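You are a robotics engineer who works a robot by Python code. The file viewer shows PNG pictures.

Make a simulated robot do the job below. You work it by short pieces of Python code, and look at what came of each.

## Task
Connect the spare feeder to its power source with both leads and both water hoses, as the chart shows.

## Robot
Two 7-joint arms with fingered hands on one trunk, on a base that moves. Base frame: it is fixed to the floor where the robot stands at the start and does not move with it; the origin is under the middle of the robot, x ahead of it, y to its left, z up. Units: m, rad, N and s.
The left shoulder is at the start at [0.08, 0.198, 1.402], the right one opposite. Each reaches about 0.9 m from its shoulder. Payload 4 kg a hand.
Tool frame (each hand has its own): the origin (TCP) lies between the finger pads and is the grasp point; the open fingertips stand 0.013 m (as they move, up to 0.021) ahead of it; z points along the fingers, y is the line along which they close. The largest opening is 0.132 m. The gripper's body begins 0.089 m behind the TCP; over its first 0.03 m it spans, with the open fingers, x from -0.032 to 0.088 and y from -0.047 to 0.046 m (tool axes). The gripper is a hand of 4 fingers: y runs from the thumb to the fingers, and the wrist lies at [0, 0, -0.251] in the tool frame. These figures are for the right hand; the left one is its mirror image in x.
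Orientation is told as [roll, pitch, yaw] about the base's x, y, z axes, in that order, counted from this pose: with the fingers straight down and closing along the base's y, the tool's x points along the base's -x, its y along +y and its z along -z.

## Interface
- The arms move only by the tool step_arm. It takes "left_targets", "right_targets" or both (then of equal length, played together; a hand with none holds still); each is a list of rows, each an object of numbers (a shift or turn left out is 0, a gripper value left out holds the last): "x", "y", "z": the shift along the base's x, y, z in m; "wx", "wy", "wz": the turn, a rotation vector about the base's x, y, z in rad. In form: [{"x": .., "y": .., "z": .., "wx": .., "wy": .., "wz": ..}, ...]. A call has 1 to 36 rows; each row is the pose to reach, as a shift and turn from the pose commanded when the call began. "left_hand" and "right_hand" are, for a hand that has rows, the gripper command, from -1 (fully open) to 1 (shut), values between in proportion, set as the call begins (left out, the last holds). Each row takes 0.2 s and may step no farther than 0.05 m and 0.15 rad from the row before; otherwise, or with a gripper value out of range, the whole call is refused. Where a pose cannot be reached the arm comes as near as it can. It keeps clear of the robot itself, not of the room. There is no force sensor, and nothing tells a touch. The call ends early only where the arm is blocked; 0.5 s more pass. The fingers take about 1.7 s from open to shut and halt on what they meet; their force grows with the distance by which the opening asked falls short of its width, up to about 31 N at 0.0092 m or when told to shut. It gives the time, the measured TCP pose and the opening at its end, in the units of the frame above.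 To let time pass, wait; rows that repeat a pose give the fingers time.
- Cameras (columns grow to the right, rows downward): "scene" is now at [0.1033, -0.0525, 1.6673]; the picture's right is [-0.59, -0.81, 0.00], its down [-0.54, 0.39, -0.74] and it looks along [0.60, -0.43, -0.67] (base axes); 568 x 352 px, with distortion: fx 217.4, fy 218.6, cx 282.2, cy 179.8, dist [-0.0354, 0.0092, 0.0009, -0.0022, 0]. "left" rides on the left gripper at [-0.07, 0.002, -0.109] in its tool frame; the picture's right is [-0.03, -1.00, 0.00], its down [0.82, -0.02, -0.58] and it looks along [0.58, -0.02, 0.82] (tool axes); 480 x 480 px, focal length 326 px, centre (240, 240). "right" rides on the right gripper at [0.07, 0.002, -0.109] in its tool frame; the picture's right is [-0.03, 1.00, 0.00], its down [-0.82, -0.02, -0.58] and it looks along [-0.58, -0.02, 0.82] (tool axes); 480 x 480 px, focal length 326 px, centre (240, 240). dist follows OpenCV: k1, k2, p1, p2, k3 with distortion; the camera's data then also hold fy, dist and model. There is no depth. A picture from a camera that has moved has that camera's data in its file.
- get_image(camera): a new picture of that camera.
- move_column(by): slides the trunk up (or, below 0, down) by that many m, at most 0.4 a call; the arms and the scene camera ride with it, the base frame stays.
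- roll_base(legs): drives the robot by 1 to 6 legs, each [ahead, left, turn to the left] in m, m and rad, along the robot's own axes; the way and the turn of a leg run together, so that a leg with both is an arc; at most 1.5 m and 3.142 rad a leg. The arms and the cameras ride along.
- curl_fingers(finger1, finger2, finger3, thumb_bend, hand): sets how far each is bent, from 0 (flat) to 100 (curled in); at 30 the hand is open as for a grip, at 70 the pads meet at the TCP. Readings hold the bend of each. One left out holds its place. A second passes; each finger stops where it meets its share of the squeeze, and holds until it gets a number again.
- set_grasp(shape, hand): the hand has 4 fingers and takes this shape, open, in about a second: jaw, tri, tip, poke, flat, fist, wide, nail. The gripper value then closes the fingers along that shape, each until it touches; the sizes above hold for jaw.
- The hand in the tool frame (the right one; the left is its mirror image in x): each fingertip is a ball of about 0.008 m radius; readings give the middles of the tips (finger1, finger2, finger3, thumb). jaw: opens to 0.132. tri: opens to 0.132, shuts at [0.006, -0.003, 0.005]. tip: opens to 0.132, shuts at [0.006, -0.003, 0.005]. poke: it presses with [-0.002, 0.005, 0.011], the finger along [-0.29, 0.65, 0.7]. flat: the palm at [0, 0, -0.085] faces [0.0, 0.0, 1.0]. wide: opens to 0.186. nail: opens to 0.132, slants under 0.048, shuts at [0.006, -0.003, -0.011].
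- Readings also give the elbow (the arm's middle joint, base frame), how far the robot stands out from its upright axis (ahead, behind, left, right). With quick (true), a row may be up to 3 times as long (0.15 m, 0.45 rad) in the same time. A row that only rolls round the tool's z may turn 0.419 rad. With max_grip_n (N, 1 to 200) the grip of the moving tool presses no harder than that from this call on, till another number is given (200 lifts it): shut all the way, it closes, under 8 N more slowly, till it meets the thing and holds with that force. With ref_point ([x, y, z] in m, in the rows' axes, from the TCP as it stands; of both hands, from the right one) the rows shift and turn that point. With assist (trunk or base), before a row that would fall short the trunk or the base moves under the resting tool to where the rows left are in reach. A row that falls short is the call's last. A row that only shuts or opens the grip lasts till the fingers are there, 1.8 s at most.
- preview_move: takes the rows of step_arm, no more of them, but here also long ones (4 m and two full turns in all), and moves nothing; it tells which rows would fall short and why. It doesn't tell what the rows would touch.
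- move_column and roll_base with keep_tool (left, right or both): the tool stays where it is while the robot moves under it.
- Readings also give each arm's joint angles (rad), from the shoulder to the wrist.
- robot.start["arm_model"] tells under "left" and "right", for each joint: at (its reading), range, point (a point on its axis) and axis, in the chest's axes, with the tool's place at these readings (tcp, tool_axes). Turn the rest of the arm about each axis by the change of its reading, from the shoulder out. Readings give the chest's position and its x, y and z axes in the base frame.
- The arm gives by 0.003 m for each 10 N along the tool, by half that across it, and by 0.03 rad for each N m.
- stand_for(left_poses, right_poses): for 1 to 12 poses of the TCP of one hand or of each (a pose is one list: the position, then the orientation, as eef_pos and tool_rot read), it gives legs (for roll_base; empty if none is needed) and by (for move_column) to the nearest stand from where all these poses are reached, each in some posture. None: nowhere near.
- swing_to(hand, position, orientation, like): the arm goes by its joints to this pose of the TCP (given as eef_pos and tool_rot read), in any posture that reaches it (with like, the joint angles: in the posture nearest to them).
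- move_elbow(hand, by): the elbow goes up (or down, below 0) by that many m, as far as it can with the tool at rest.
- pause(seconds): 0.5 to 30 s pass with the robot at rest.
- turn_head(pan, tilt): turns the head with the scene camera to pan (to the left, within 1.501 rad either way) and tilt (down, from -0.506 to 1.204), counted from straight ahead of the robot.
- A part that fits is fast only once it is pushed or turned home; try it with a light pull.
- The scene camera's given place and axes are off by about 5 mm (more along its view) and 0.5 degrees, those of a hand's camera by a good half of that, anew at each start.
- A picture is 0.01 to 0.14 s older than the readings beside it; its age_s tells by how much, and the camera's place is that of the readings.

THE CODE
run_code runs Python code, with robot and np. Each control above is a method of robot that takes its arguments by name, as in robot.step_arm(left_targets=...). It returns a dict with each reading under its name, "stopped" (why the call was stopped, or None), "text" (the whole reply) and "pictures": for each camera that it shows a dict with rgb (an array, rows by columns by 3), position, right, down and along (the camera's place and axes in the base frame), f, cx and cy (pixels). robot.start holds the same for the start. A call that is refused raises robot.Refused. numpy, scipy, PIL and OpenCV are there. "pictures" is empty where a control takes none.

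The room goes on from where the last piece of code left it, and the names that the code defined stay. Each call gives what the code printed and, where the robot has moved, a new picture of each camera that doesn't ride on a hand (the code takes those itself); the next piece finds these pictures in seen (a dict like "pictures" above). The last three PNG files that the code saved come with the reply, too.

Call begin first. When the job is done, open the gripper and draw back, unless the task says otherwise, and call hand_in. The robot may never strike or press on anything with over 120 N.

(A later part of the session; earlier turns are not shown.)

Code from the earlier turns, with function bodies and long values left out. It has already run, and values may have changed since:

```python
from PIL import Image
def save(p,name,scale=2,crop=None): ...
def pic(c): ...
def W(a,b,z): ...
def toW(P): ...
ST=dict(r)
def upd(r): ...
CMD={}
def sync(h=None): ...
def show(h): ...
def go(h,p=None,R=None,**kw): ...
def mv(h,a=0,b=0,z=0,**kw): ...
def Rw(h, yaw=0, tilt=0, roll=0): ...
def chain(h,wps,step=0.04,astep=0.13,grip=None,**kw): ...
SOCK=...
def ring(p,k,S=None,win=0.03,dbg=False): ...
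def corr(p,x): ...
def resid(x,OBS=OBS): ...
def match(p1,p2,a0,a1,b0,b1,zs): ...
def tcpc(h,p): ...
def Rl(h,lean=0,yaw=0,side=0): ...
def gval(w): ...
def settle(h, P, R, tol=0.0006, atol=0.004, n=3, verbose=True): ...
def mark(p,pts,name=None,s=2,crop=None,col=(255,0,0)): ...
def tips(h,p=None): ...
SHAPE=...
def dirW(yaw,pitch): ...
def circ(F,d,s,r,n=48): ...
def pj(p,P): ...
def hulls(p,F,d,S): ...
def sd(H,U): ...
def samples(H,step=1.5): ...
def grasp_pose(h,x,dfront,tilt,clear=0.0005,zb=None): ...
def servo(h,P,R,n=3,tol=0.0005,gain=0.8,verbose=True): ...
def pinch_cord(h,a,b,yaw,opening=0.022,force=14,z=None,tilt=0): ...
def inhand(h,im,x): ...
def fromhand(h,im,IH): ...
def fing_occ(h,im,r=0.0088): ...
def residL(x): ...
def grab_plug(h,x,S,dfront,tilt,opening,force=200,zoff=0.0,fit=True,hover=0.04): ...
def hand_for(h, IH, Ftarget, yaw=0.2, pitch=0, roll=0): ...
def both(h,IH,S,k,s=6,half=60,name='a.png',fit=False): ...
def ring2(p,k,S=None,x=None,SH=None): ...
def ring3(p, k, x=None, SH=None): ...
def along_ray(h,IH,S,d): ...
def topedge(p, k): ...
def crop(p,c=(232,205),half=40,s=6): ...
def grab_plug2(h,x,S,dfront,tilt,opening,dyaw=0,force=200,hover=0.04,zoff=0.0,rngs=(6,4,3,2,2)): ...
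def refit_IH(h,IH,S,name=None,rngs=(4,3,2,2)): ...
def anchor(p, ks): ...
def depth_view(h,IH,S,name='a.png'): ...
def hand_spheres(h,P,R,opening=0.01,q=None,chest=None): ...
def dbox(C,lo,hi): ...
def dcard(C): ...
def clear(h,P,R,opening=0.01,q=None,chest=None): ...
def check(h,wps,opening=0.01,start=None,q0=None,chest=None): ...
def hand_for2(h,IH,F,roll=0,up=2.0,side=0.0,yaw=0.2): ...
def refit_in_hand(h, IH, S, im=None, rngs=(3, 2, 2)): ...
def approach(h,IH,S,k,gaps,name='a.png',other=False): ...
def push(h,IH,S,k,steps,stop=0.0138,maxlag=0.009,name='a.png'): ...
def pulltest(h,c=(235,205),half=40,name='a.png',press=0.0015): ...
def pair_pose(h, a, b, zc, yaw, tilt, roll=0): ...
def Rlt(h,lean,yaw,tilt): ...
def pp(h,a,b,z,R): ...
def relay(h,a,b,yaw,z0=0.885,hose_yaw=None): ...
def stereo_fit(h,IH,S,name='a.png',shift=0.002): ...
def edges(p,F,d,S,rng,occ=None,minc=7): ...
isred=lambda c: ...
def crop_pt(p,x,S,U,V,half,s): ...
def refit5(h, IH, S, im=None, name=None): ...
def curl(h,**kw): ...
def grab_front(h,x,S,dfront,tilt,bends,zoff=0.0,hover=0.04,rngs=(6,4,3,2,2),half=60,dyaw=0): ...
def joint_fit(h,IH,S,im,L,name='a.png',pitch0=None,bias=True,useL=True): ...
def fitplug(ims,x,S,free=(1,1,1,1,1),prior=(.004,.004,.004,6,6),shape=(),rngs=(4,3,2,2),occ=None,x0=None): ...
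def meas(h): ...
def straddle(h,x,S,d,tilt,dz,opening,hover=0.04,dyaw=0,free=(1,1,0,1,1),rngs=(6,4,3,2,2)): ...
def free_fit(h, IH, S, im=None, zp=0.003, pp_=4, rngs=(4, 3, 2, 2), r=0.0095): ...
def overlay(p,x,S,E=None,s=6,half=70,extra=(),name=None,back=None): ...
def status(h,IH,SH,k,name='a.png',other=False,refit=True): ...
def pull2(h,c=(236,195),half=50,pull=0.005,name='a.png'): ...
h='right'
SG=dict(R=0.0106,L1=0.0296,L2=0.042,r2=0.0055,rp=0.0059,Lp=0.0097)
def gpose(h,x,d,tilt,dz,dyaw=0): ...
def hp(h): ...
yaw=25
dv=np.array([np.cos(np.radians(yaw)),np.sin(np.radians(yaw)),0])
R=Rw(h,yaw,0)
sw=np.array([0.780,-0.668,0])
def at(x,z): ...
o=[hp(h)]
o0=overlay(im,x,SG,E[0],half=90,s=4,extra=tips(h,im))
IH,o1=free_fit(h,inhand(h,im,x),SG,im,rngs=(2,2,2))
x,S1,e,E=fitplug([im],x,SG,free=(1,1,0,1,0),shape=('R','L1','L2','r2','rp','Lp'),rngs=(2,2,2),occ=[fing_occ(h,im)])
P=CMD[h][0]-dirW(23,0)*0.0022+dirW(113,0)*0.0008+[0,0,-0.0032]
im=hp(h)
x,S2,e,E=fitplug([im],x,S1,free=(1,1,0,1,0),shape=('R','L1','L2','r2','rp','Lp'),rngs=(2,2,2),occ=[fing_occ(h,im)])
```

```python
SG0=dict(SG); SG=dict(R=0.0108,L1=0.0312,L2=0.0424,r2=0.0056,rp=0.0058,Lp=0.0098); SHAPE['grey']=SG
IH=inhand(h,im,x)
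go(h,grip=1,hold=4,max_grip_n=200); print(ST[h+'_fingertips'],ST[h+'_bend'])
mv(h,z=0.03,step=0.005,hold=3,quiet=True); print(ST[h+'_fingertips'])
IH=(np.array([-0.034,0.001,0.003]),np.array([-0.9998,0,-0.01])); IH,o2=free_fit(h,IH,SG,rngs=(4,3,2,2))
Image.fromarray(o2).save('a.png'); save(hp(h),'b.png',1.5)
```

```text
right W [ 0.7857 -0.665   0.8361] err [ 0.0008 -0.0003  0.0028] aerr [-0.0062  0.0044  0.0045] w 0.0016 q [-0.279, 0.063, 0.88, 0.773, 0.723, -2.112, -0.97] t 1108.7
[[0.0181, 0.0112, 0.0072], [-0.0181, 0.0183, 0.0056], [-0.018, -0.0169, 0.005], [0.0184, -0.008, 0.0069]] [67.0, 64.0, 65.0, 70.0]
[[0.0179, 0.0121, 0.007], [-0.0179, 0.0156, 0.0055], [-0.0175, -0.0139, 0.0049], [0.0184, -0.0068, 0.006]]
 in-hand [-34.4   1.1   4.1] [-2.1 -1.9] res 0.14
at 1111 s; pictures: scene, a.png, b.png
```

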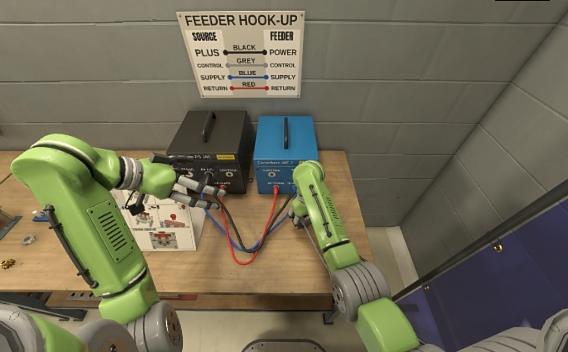

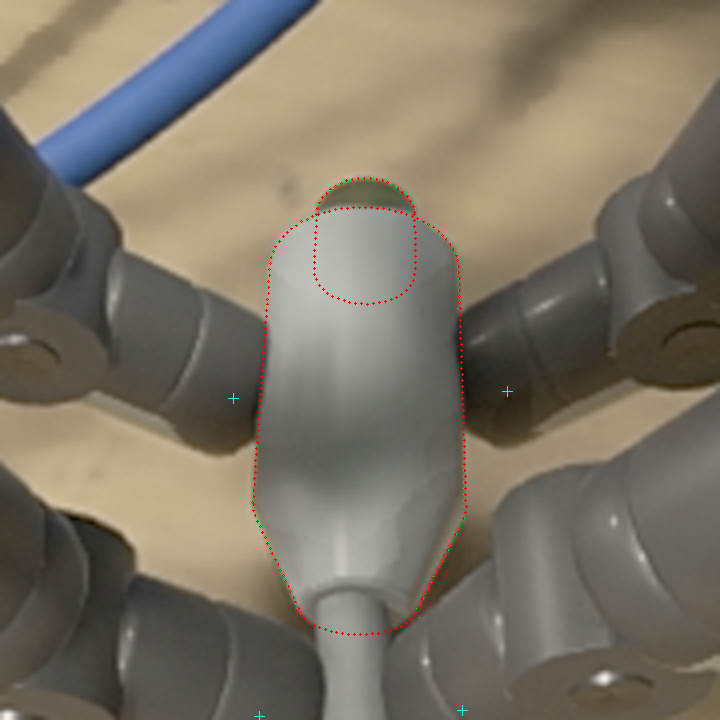

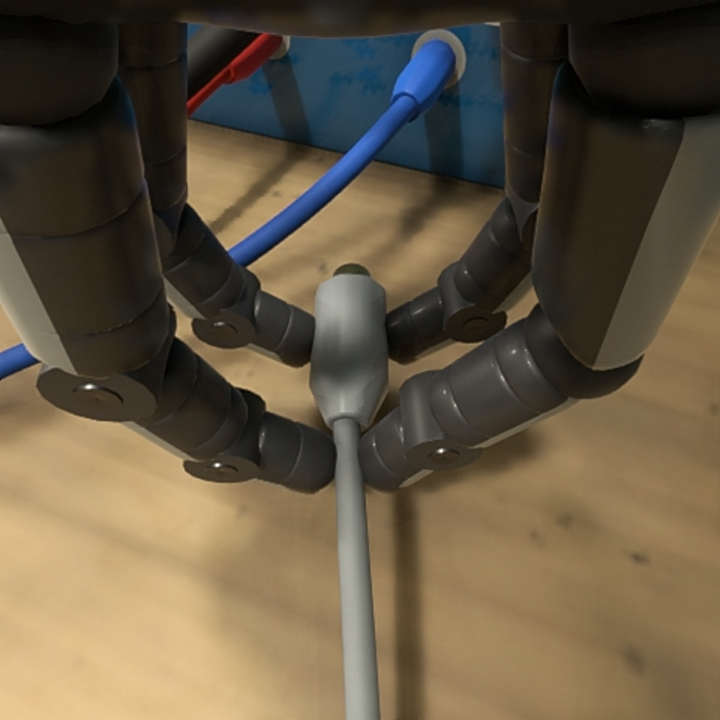

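```python
wp=[(W(0.772,-0.68,0.90),Rw(h,23,3)),(W(0.772,-0.68,0.995),Rw(h,23,10)),(W(0.80,-0.68,1.0),Rw(h,25,8))]
if check(h,wp,0.02): chain(h,wp,step=0.015,hold=1)
IH,o1=free_fit(h,IH,SG,rngs=(2,2,2))
r=upd(robot.roll_base(legs=[[0.004,0.235,-0.004]])); sync(); print(toW(ST['chest position']),ST['robot x, y, heading'],ST[h+'_fingertips']); show(h)
IH1,o2=free_fit(h,IH,SG,rngs=(2,2,2)); Image.fromarray(np.hstack([o1,o2])).save('a.png'); save(pic('scene'),'b.png',2.4); save(hp('left'),'c.png',1.6)
```

```text
0 [-0.24 -0.1   1.12  0.86  0.86 -2.31 -0.88] ik 0.0000 {'bench': (0.048, 'finger')}
1 [-0.23 -0.22  1.4   0.91  1.   -2.47 -0.76] ik 0.0000 {}
2 [-0.22 -0.03  1.32  0.78  1.01 -2.49 -0.79] ik 0.0000 {}
right W [ 0.7989 -0.68    0.9998] err [-0.0011  0.     -0.0002] aerr [-0.0007  0.0015 -0.0053] w 0.0026 q [-0.227, -0.038, 1.33, 0.777, 1.018, -2.505, -0.771] t 1114.1
 in-hand [-34.7   1.2   4.2] [-2.2 -0.6] res 0.13
[ 0.253  -0.3621  1.3143] [0.1111, -0.4263, -0.35] [[0.0179, 0.0121, 0.007], [-0.0179, 0.0156, 0.0055], [-0.0175, -0.0139, 0.0049], [0.0184, -0.0068, 0.006]]
right W [ 0.8037 -0.4453  1.0005] err [0. 0. 0.] aerr [0. 0. 0.] w 0.0026 q [-0.229, -0.035, 1.33, 0.775, 1.018, -2.505, -0.771] t 1116.8
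 in-hand [-34.5   1.2   3.9] [-2.  -0.7] res 0.12
at 1117 s; pictures: scene, a.png, b.png, c.png
```

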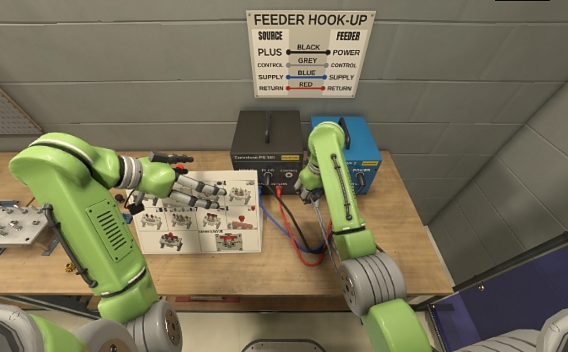

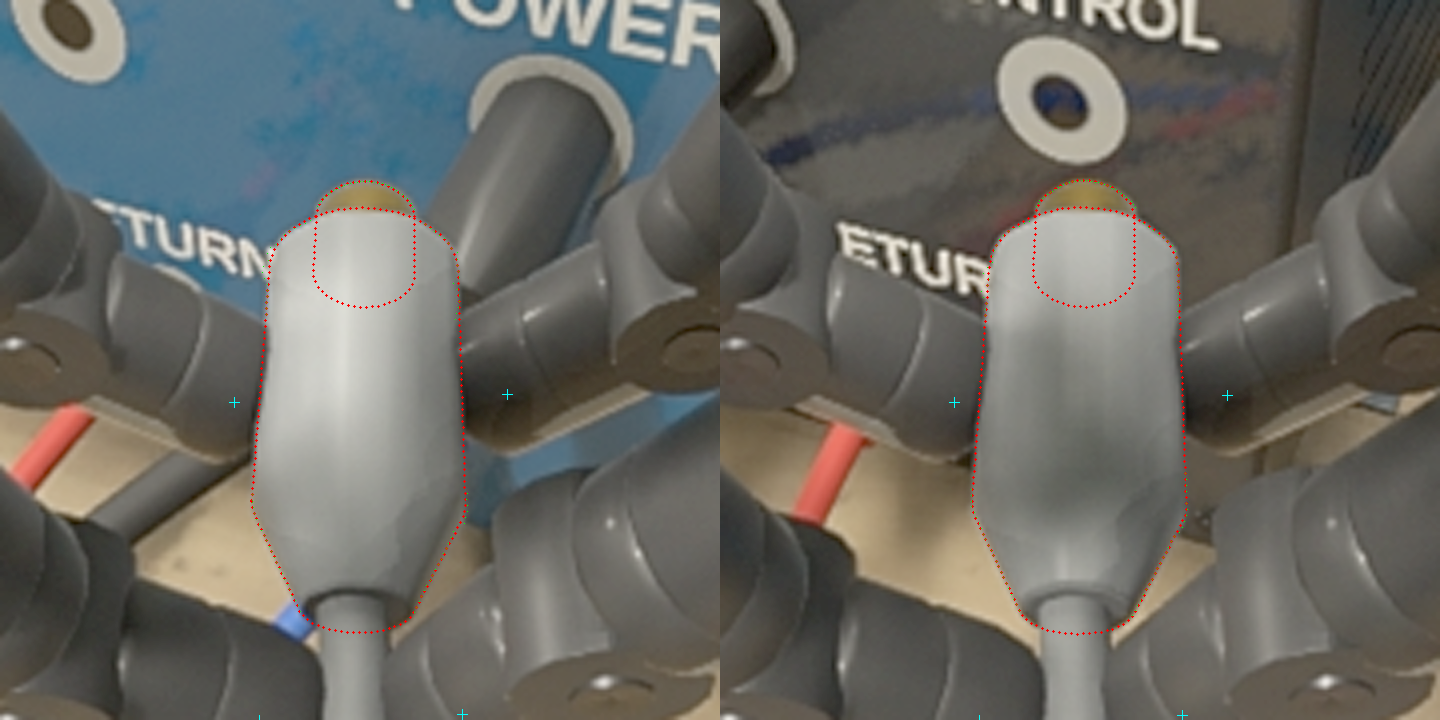

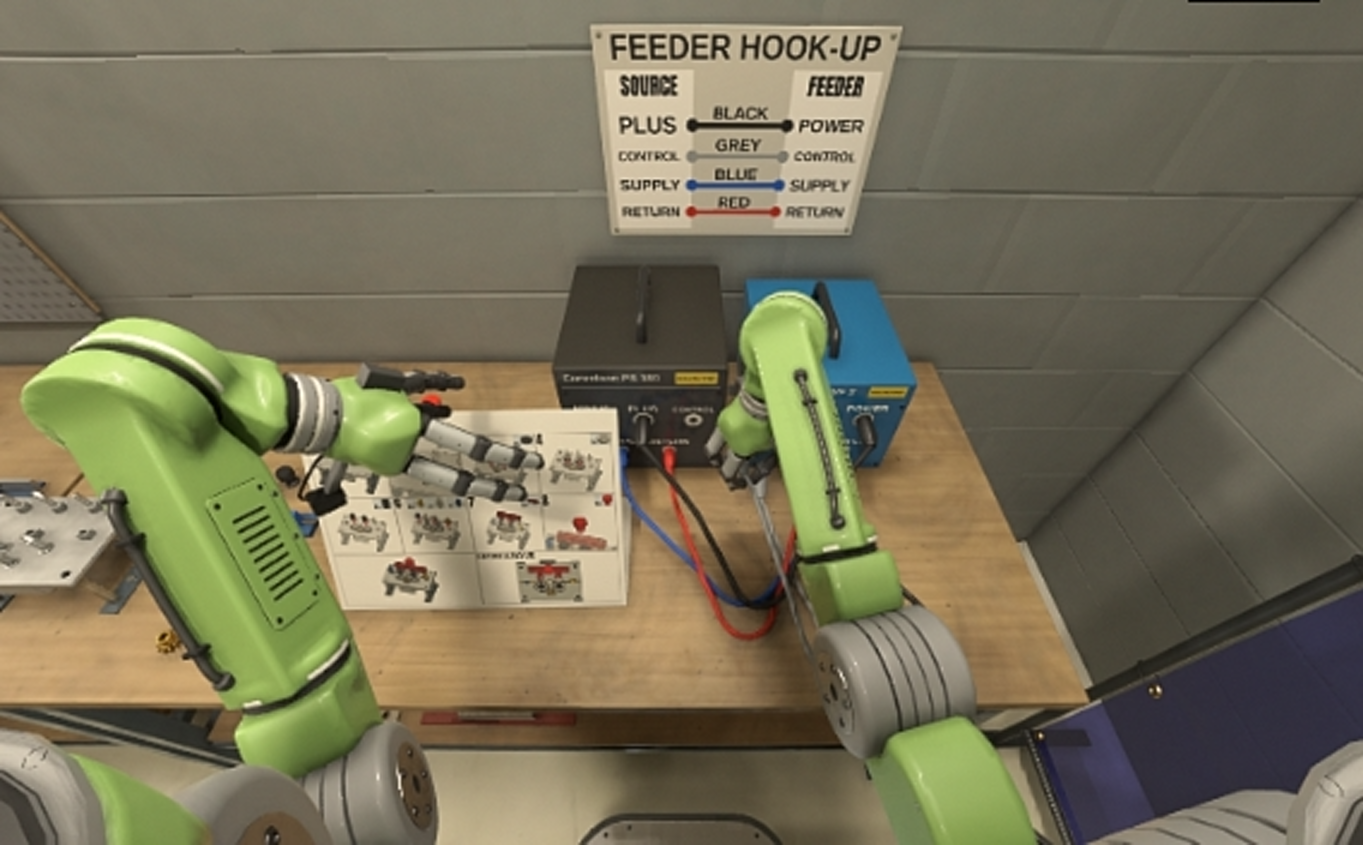

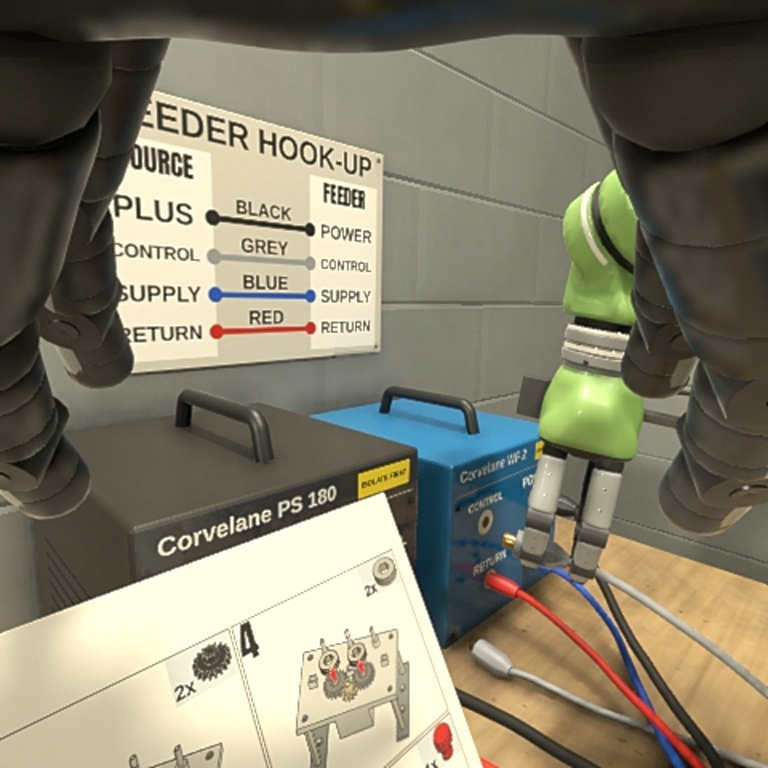

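```python
k='sCtl'; Sk=SOCK[k]; IH=along_ray(h,IH1,SG,0.0)
wps=[hand_for2(h,IH,Sk+[-0.06,-0.02,0.02],roll=2,up=3,yaw=10),hand_for2(h,IH,Sk+[-0.03,0,0.001],roll=3,up=3),hand_for2(h,IH,Sk,roll=3,up=3)]
check(h,wps,0.012); print(toW(wps[2][1][:,2]))
chain(h,wps[:2],step=0.012,astep=0.06,hold=3); print(ST[h+'_fingertips'])
IH,o1=free_fit(h,IH,SG,rngs=(2,2,2),zp=0.0007); Image.fromarray(o1).save('b.png')
off=approach(h,IH,SG,k,[0.010,0.005,0.002])
```

```text
0 [-0.27  0.31  1.06  0.54  0.93 -2.38 -0.61] ik 0.0000 {'src': (0.056, 'palm')}
1 [-0.3   0.49  0.86  0.47  0.82 -2.2  -0.52] ik 0.0000 {'src': (0.031, 'palm'), 'fdr': (0.053, 'finger')}
2 [-0.28  0.68  0.67  0.41  0.76 -2.11 -0.6 ] ik 0.0000 {'src': (0.001, 'palm'), 'fdr': (0.037, 'finger')}
[ 0.0399  0.0521 -0.9978]
right W [ 0.8714 -0.3879  0.9565] err [-0.0001 -0.0041  0.0017] aerr [-0.0014 -0.0062  0.0019] w 0.0026 q [-0.3, 0.471, 0.894, 0.463, 0.815, -2.204, -0.525] t 1119.7
[[0.0179, 0.0121, 0.007], [-0.0179, 0.0156, 0.0055], [-0.0175, -0.0139, 0.0049], [0.0184, -0.0068, 0.006]]
 in-hand [-33.9   1.2   3.6] [-2.2 -0.6] res 0.14
 ring (array([ 0. , -0.4,  1.9]), 13.79, 77) camshift [-3.4  0.1  0.9]
 TIP-HOLE mm [-21.4  -3.6   4.1] yaw,pitch [0.1 3.2] tips [ 12.1  15.6 -13.9  -6.8] cmd-meas [ 0.6  3.7 -2.1]
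 ring (array([-0. ,  1.2, -0.1]), 14.0, 71) camshift [-1.5 -1.3  1.4]
 TIP-HOLE mm [-10.5   0.   -0.2] yaw,pitch [0.  3.1] tips [ 12.1  15.6 -13.9  -6.8] cmd-meas [ 1.1  3.3 -1.5]
 ring (array([ 0. ,  0.6, -0.3]), 14.06, 65) camshift [-1.  -0.6  1.1]
 TIP-HOLE mm [-5.6  0.4 -0.7] yaw,pitch [-0.   3.1] tips [ 12.1  15.6 -13.9  -6.8] cmd-meas [ 1.7  2.9 -0.8]
 ring (array([0. , 0.2, 0.8]), 13.87, 62) camshift [-2.3 -0.3  1.2]
 TIP-HOLE mm [-1.8  1.7 -1. ] yaw,pitch [0.  3.2] tips [ 12.1  15.6 -13.9  -6.8] cmd-meas [1.5 1.3 0.2]
at 1123 s; pictures: scene, b.png, a.png
```

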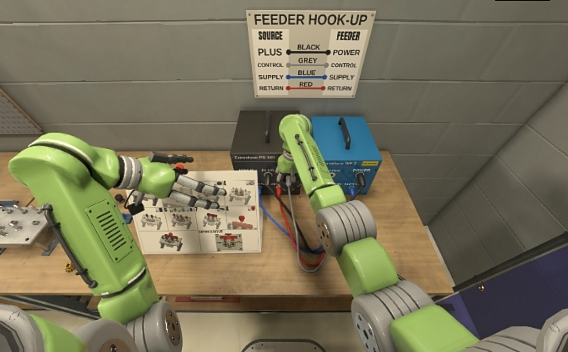

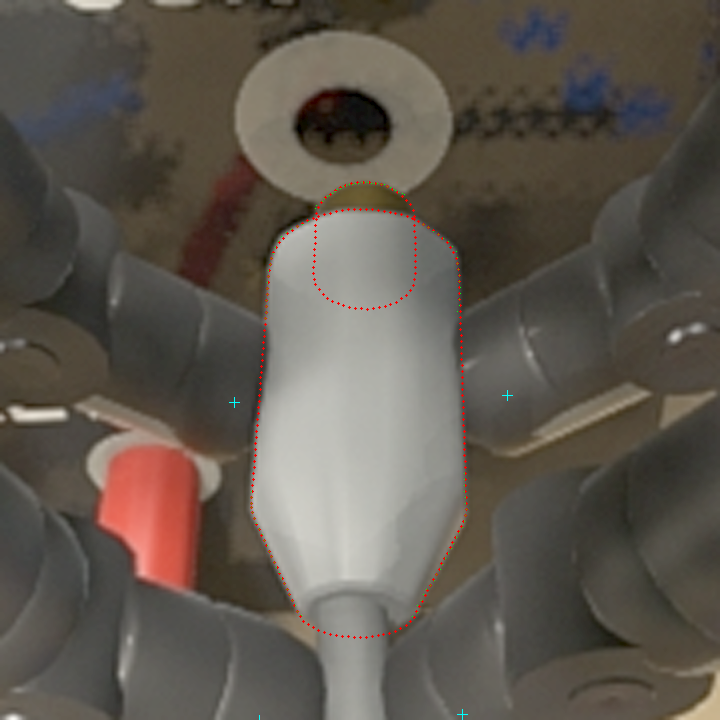

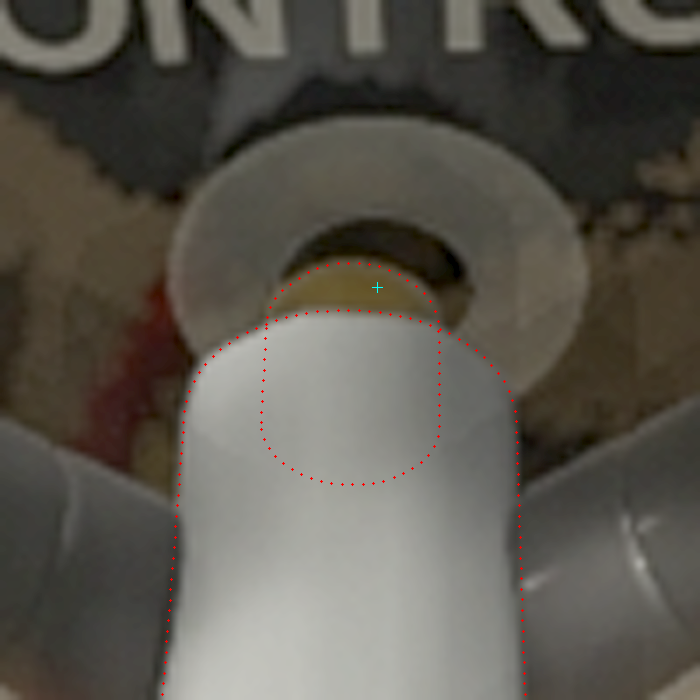

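```python
mv(h,a=-0.0005,b=-0.0016,z=0.0012,hold=3,quiet=True); off=status(h,IH,SG,k)
if abs(off[1])>0.0005 or abs(off[2]-0.0002)>0.0006:
    mv(h,b=-off[1],z=0.0002-off[2],hold=3,quiet=True); off=status(h,IH,SG,k)
```

```text
ring (array([ 0. ,  0.8, -0.4]), 14.06, 60) camshift [-1.  -0.9  1.3]
 TIP-HOLE mm [-2.2  0.1  0.4] yaw,pitch [0.  3.1] tips [ 12.1  15.6 -13.9  -6.8] cmd-meas [ 1.3  1.2 -0.1]
at 1124 s; pictures: scene, a.png
```

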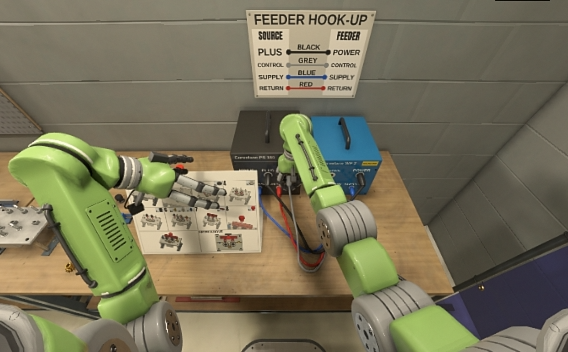

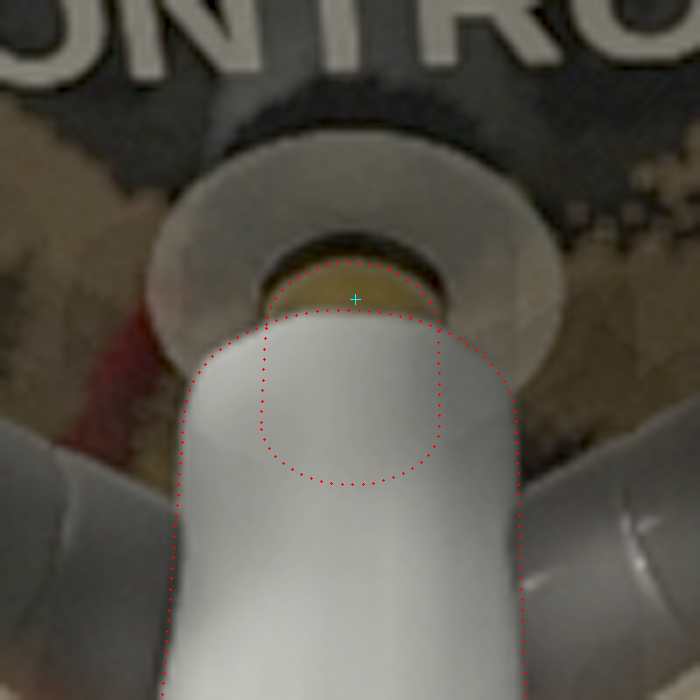

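```python
off=push(h,IH,SG,k,[0.002,0.002,0.002],maxlag=0.005)
```

```text
ring (array([0. , 2. , 0.6]), 14.0, 58) camshift [-1.4 -2.1  0.7]
 TIP-HOLE mm [-0.5 -0.2  0.2] yaw,pitch [-0.   3.2] tips [ 12.1  15.6 -13.9  -6.8] cmd-meas [1.7 1.5 0.1]
  lag -1.4 aerr [-1.4 -6.2  1.9]
 ring (array([ 0. ,  0.6, -1.2]), 14.05, 58) camshift [-1.  -0.6  2.1]
 TIP-HOLE mm [ 0.6 -0.1  0.4] yaw,pitch [0.1 3. ] tips [ 12.1  15.6 -13.9  -6.8] cmd-meas [ 2.6  1.6 -0.1]
  lag 0.6 aerr [-1.5 -4.2  4.9]
 ring (array([ 0. ,  0.8, -0. ]), 13.94, 56) camshift [-1.8 -1.   1.7]
 TIP-HOLE mm [ 2.3 -0.4  0.7] yaw,pitch [0.1 3. ] tips [ 12.1  15.6 -13.9  -8.2] cmd-meas [ 2.9  1.8 -0.4]
  lag 1.3 aerr [-0.6 -2.1  3.9]
at 1128 s; pictures: scene, a.png
```

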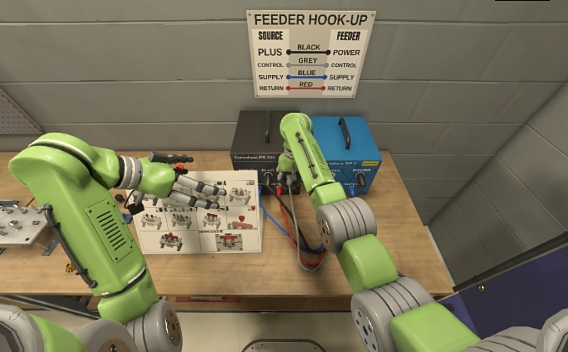

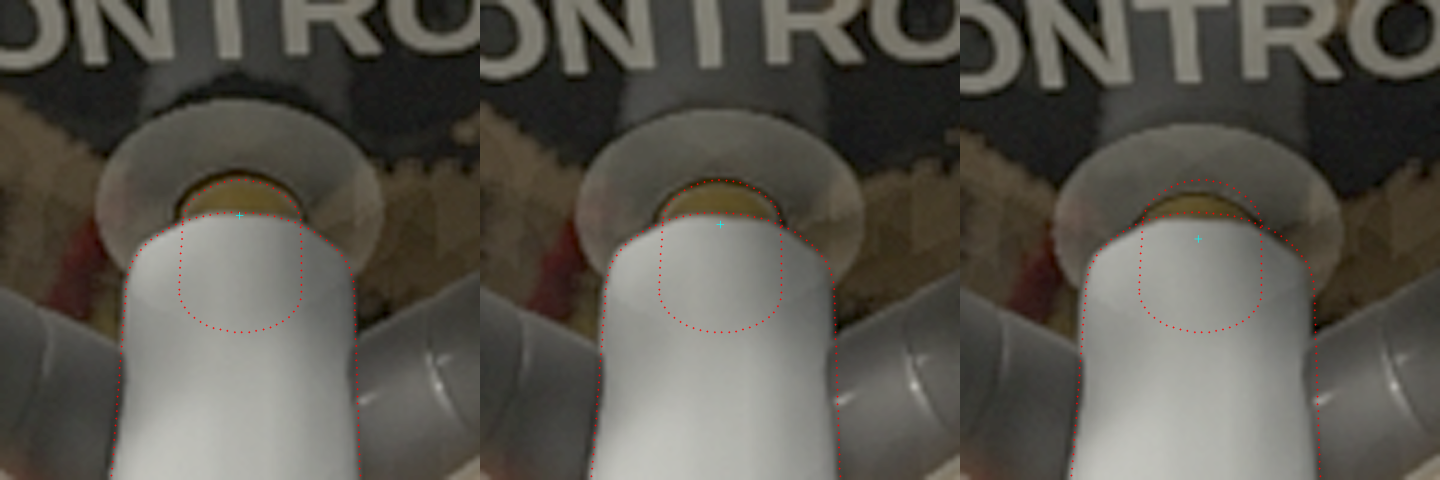

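```python
mv(h,b=0.0004,z=-0.0005,hold=1,quiet=True)
off=push(h,IH,SG,k,[0.003,0.002,0.002,0.002,0.002,0.0015],stop=0.0092,maxlag=0.009)
```

```text
ring (array([0. , 1.4, 0.7]), 13.96, 56) camshift [-1.6 -1.5  0.8]
 TIP-HOLE mm [ 4.6 -0.4  0.1] yaw,pitch [0.3 3. ] tips [ 12.1  15.6 -13.9  -8.2] cmd-meas [ 3.5  2.3 -0.4]
  lag 2.4 aerr [-1.5 -4.2  6.9]
 ring (array([0. , 0.5, 1.6]), 13.97, 55) camshift [-1.5 -0.7 -0.2]
 TIP-HOLE mm [ 5.7 -0.4  0.1] yaw,pitch [0.3 3.1] tips [ 12.1  15.6 -13.9  -8.2] cmd-meas [ 4.5  2.4 -0.3]
  lag 3.8 aerr [-1.5 -4.2  6.9]
 ring (array([-0. ,  1.3, -0.9]), 13.97, 48) camshift [-1.5 -1.4  2.4]
 TIP-HOLE mm [ 7.7 -0.8  0.4] yaw,pitch [0.3 2.8] tips [ 12.1  15.6 -13.7  -6.6] cmd-meas [ 4.4  2.7 -0.8]
  lag 4.0 aerr [-4.7  0.7  4.8]
 ring None camshift [0. 0. 0.]
 TIP-HOLE mm [12.1  0.2 -0.6] yaw,pitch [0.2 2.7] tips [ 12.1  15.6 -13.7  -6.6] cmd-meas [2.  1.6 0.1]
  lag 3.1 aerr [-4.8  2.7  0.8]
at 1135 s; pictures: scene, a.png
```

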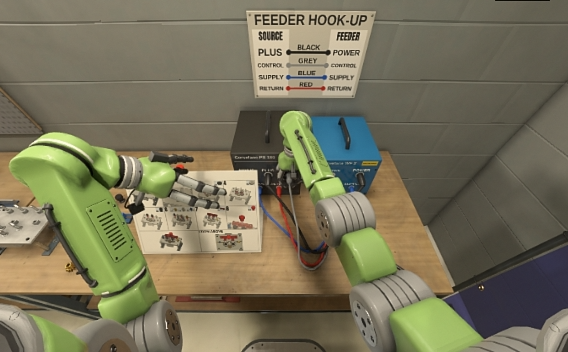

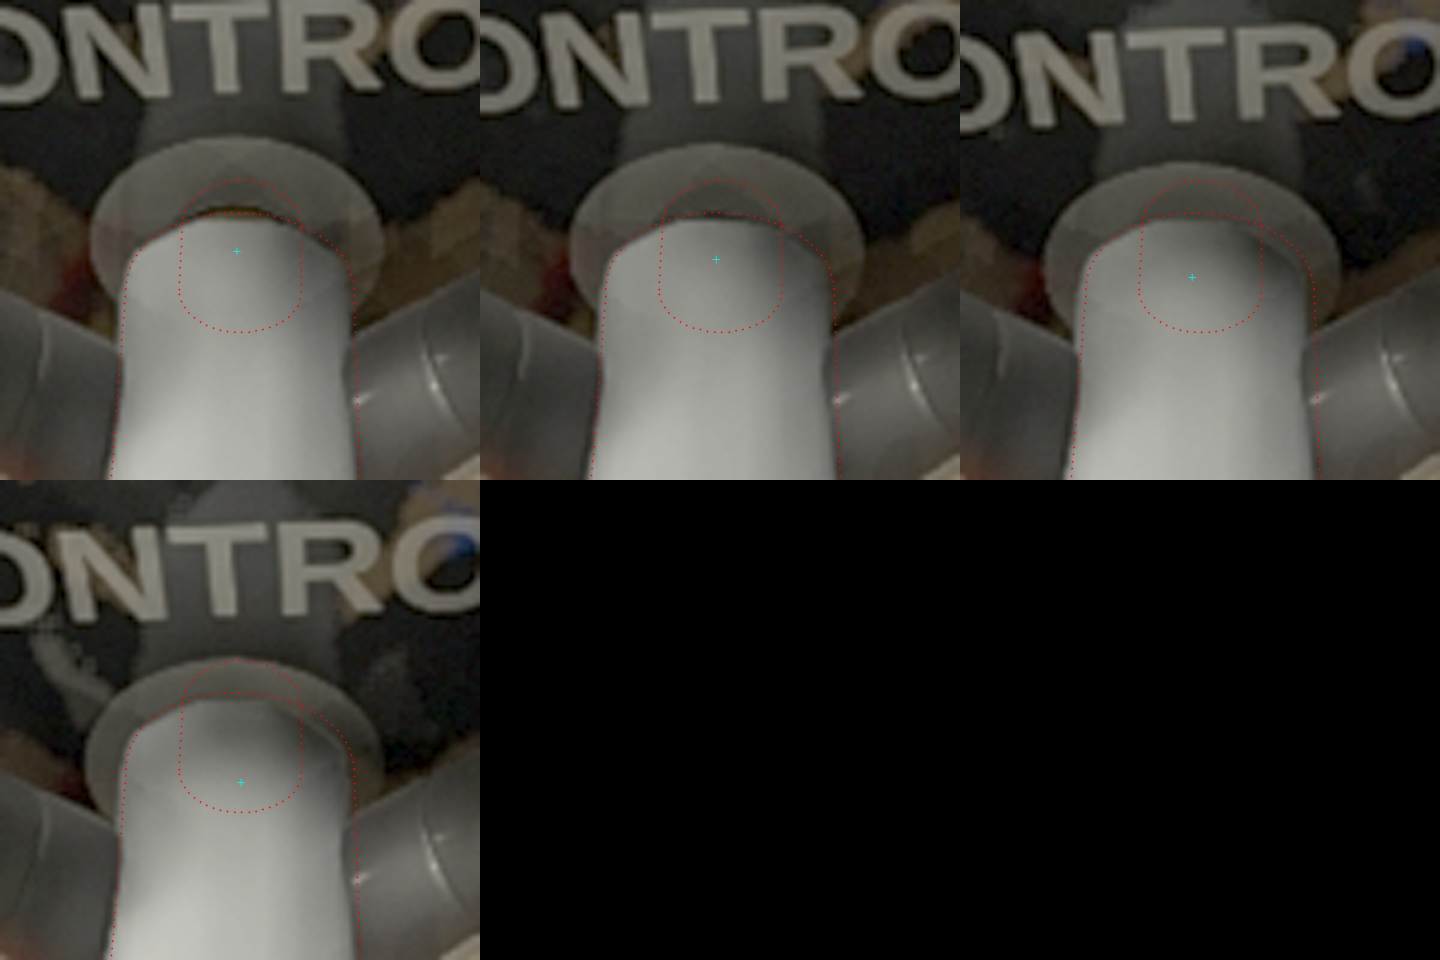

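```python
mv(h,b=0.0005,a=0.002,step=0.001,hold=2,quiet=True); o=[crop(hp(h),(236,205),50,5)]; print(toW(meas(h)[1]))
mv(h,a=0.002,step=0.001,hold=2,quiet=True); o.append(crop(hp(h),(236,205),50,5)); Image.fromarray(np.hstack(o)).save('b.png')
pull2(h,c=(236,205),pull=0.005)
```

```text
[ 0.9041 -0.3827  0.9524]
now 0.9045 lag 6.0
eased 0.9034 lag 1.0
pulled 0.9019 lag -2.4 [[0.0179, 0.0121, 0.007], [-0.0179, 0.0156, 0.0055], [-0.0181, -0.0137, 0.0041], [0.0195, -0.0066, 0.0065]]
at 1142 s; pictures: scene, b.png, a.png
```

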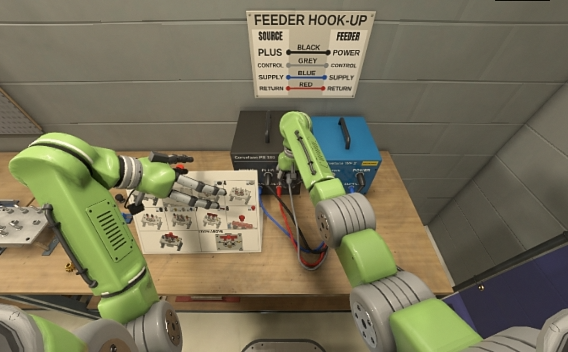

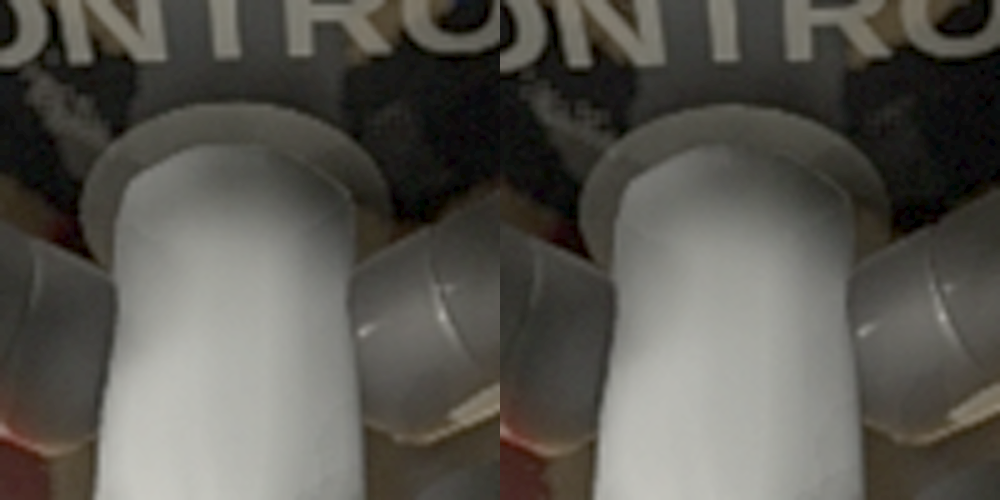

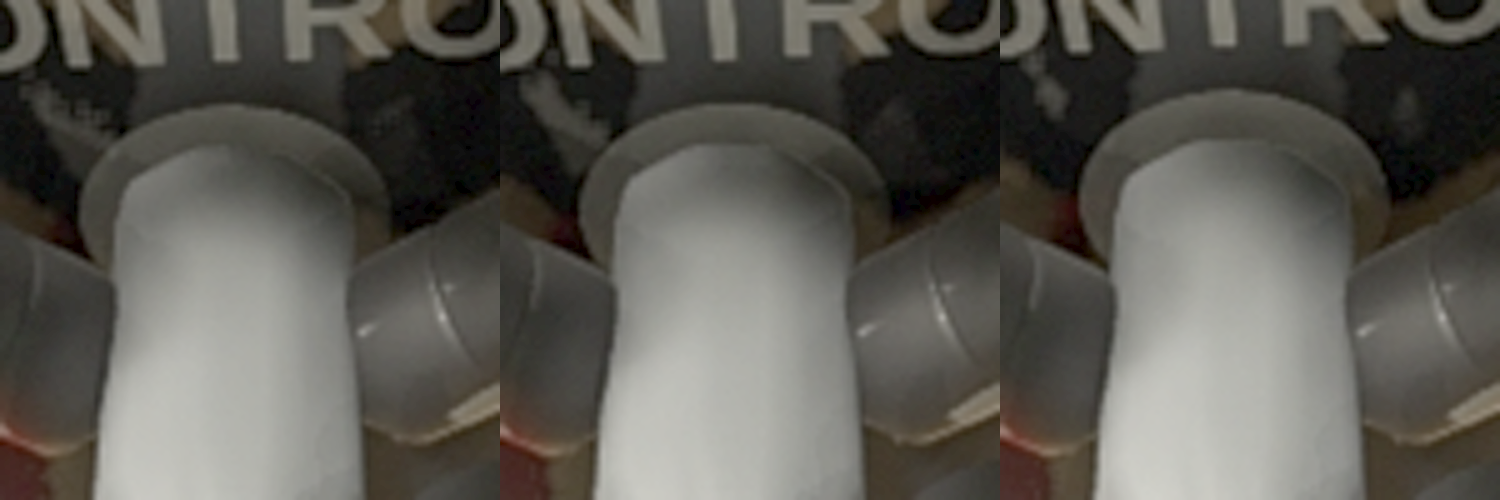

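```python
def snap(tag):
    im,p=meas(h); print(tag,'A %.4f lag %.1f'%(toW(p)[0],toW(CMD[h][0]-p)[0]*1000)); return crop(im,(236,195),30,8)
o=[snap('start')]
mv(h,a=0.003,step=0.001,hold=2,quiet=True); o.append(snap('+3'))
mv(h,a=0.003,step=0.001,hold=2,quiet=True); o.append(snap('+6'))
mv(h,a=-0.006,step=0.001,hold=2,quiet=True); o.append(snap('eased'))
mv(h,a=-0.002,step=0.001,hold=2,quiet=True); o.append(snap('-2'))
mv(h,a=-0.0012,step=0.001,hold=2,quiet=True); o.append(snap('-3.2'))
Image.fromarray(np.vstack([np.hstack(o[:3]),np.hstack(o[3:])])).save('a.png')
```

```text
start A 0.9027 lag 1.8
+3 A 0.9039 lag 3.6
+6 A 0.9041 lag 6.3
eased A 0.9032 lag 1.2
-2 A 0.9029 lag -0.5
-3.2 A 0.9026 lag -1.3
at 1149 s; pictures: scene, a.png
```

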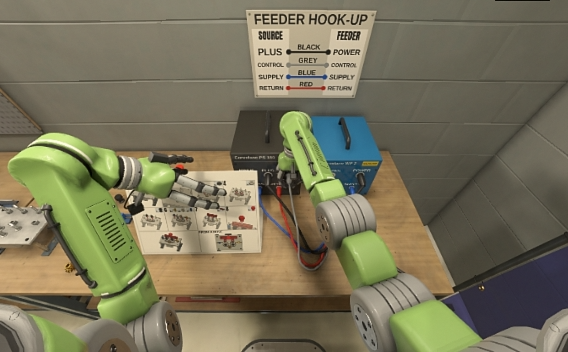

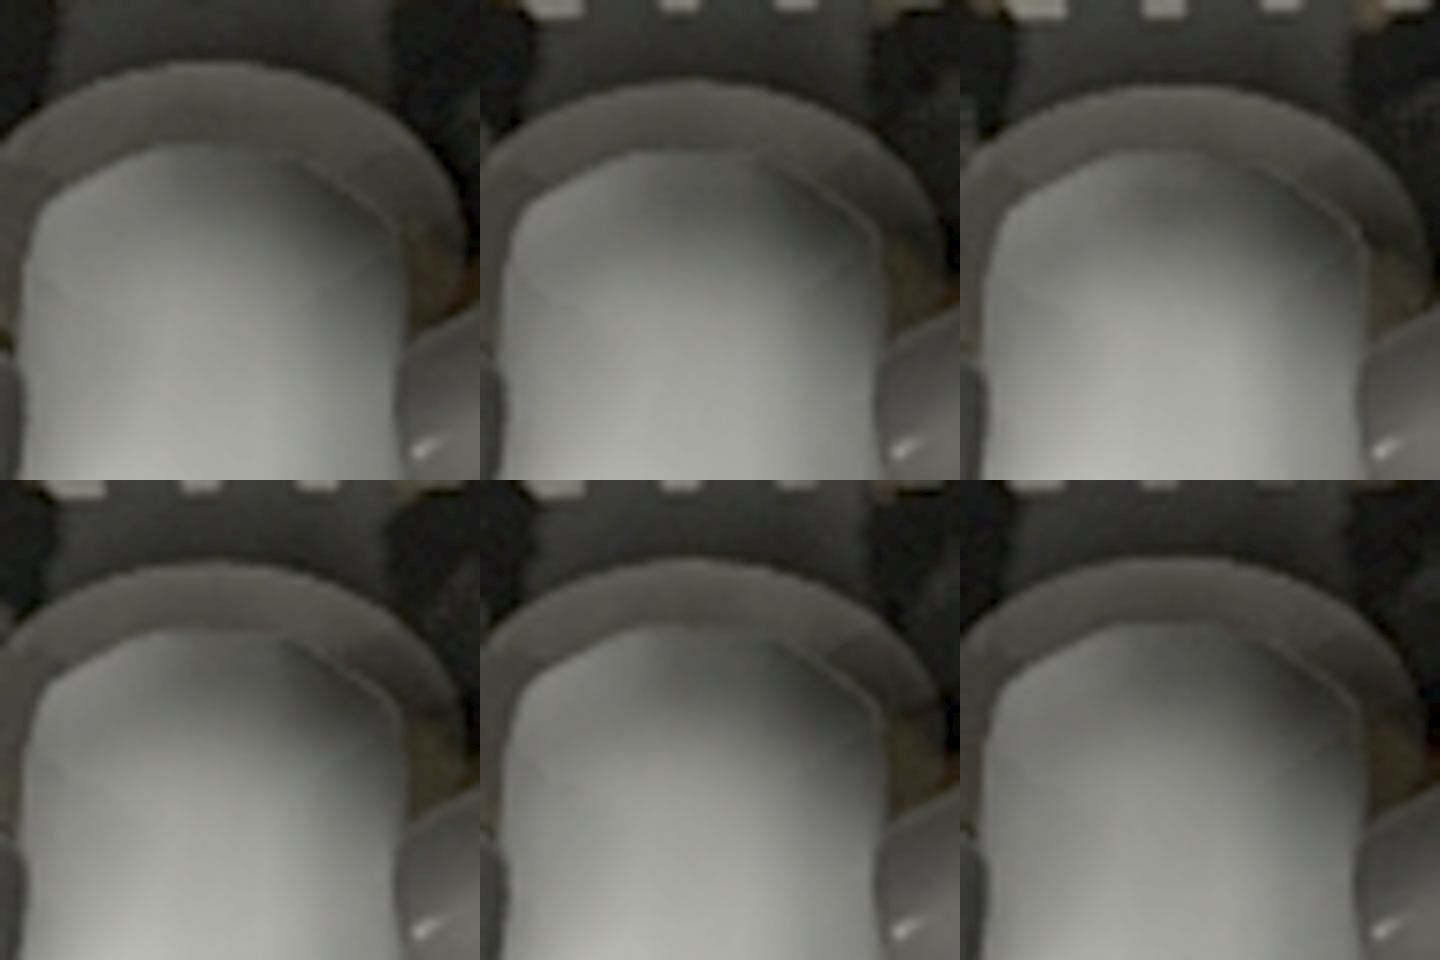

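```python
mv(h,a=0.0075,step=0.001,hold=2,quiet=True); o=[snap('press')]
mv(h,a=-0.003,step=0.001,hold=1,quiet=True)
go(h,grip=gval(0.034),hold=3,quiet=True); o.append(snap('open')); R=CMD[h][1]; P=CMD[h][0]
wp=[(P+W(-0.005,0,0)-R[:,2]*0.012,R),(P+W(-0.014,0,0)-R[:,2]*0.04,R),(W(0.86,-0.44,1.005),Rw(h,20,12)),(W(0.85,-0.489,0.99),Rw(h,45,12,0))]
check(h,wp,0.034); chain(h,wp,step=0.012,astep=0.08,hold=1); go(h,grip=gval(0.07),hold=3,quiet=True)
im=hp(h); x=np.r_[SOCK['sCtl'],0,0]; im,info=ring3(im,'sCtl',lambda q:x,SG); print(info)
x2,_,e,E=fitplug([im],x,SG,free=(1,0,0,0,0),rngs=(3,2,2),occ=[fing_occ(h,im)]); print(np.round((x2-x)*1000,1),e)
overlay(im,x,SG,E[0],half=60,s=7,name='a.png'); save(im,'b.png',2); Image.fromarray(np.hstack(o)).save('c.png')
```

```text
press A 0.9034 lag 5.4
open A 0.9071 lag -1.4
0 [-0.29  0.68  0.72  0.37  0.77 -2.12 -0.59] ik 0.0000 {'src': (0.003, 'palm'), 'fdr': (0.034, 'finger')}
1 [-0.29  0.63  0.85  0.35  0.83 -2.22 -0.52] ik 0.0000 {'src': (0.01, 'finger'), 'fdr': (0.035, 'finger')}
2 [-0.21  0.19  1.14  0.72  0.88 -2.32 -0.84] ik 0.0000 {'src': (0.023, 'finger'), 'fdr': (0.031, 'finger')}
3 [-0.07  0.15  1.1   0.8   1.05 -2.4  -1.32] ik 0.0000 {'src': (0.054, 'finger'), 'fdr': (0.03, 'finger')}
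right W [ 0.849  -0.4914  0.9905] err [-0.001  -0.0024  0.0005] aerr [ 0.0046 -0.0018 -0.003 ] w 0.0351 q [-0.07, 0.133, 1.129, 0.787, 1.063, -2.407, -1.311] t 1157.7
None
[0.6 0.  0.  0.  0. ] 0.7744014272592779
at 1159 s; pictures: scene, a.png, b.png, c.png
```

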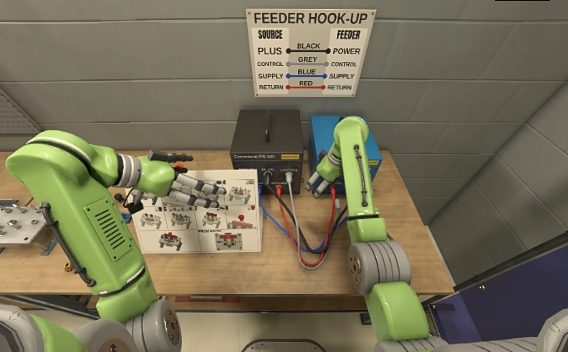

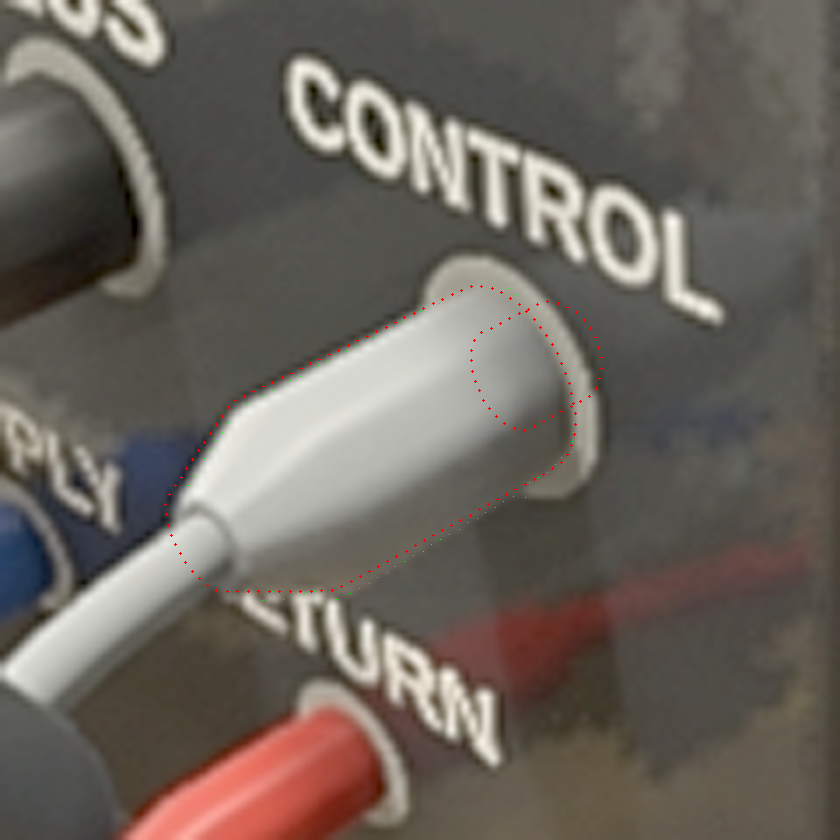

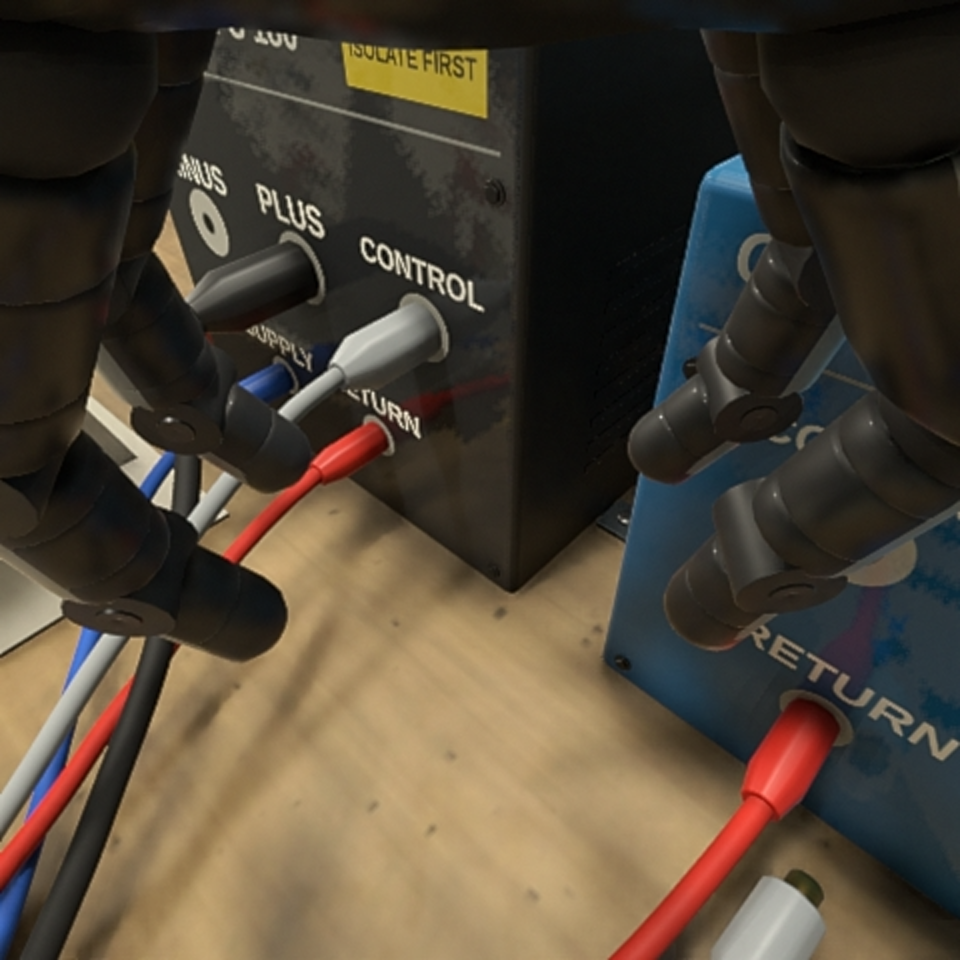

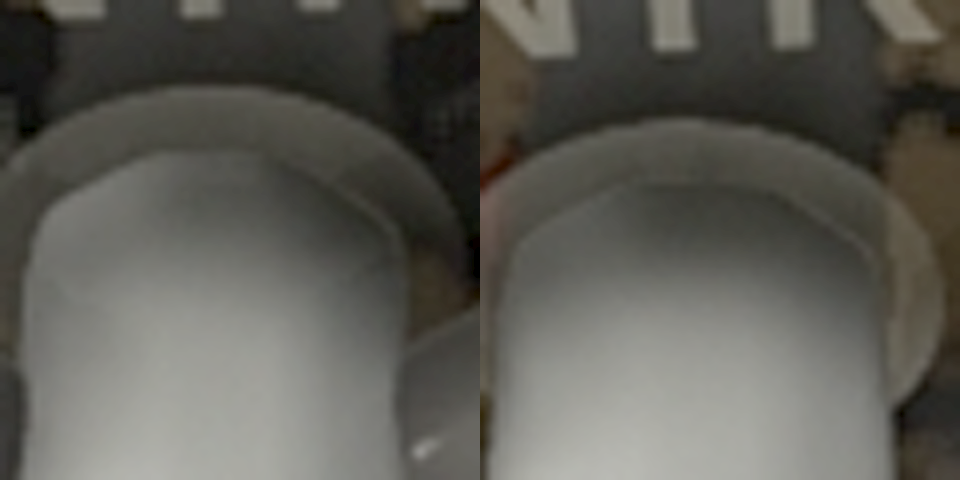

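```python
import inspect
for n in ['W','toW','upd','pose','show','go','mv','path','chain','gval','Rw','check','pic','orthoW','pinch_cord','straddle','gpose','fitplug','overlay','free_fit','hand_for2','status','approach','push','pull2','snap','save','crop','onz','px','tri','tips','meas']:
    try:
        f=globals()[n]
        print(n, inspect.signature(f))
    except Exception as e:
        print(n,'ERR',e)
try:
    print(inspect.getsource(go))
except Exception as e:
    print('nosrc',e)
show()
```

```text
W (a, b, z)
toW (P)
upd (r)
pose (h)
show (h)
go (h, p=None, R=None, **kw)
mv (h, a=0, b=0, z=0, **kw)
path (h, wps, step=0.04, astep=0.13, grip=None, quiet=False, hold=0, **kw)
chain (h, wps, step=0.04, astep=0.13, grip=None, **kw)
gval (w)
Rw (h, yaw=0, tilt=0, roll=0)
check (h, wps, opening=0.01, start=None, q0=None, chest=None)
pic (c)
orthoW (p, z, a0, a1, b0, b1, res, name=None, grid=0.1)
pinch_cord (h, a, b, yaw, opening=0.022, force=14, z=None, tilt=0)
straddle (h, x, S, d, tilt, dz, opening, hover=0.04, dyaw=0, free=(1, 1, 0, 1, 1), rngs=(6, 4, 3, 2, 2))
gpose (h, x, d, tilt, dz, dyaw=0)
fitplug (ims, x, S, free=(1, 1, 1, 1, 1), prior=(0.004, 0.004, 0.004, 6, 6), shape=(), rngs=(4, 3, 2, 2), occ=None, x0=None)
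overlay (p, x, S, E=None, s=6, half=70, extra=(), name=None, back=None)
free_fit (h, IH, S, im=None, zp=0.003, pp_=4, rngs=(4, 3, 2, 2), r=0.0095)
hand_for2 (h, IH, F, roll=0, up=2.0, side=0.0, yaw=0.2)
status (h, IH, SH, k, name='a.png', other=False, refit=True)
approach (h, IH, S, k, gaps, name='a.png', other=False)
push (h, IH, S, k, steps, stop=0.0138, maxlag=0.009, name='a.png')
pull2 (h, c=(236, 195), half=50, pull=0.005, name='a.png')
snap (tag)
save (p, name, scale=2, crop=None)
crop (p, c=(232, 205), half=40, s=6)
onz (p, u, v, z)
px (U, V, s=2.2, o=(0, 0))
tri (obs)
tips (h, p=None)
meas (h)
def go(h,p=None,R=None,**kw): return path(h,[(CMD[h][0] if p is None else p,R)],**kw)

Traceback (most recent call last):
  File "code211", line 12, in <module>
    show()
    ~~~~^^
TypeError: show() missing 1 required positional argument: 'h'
at 1159 s; pictures: none, as the robot has not moved
```

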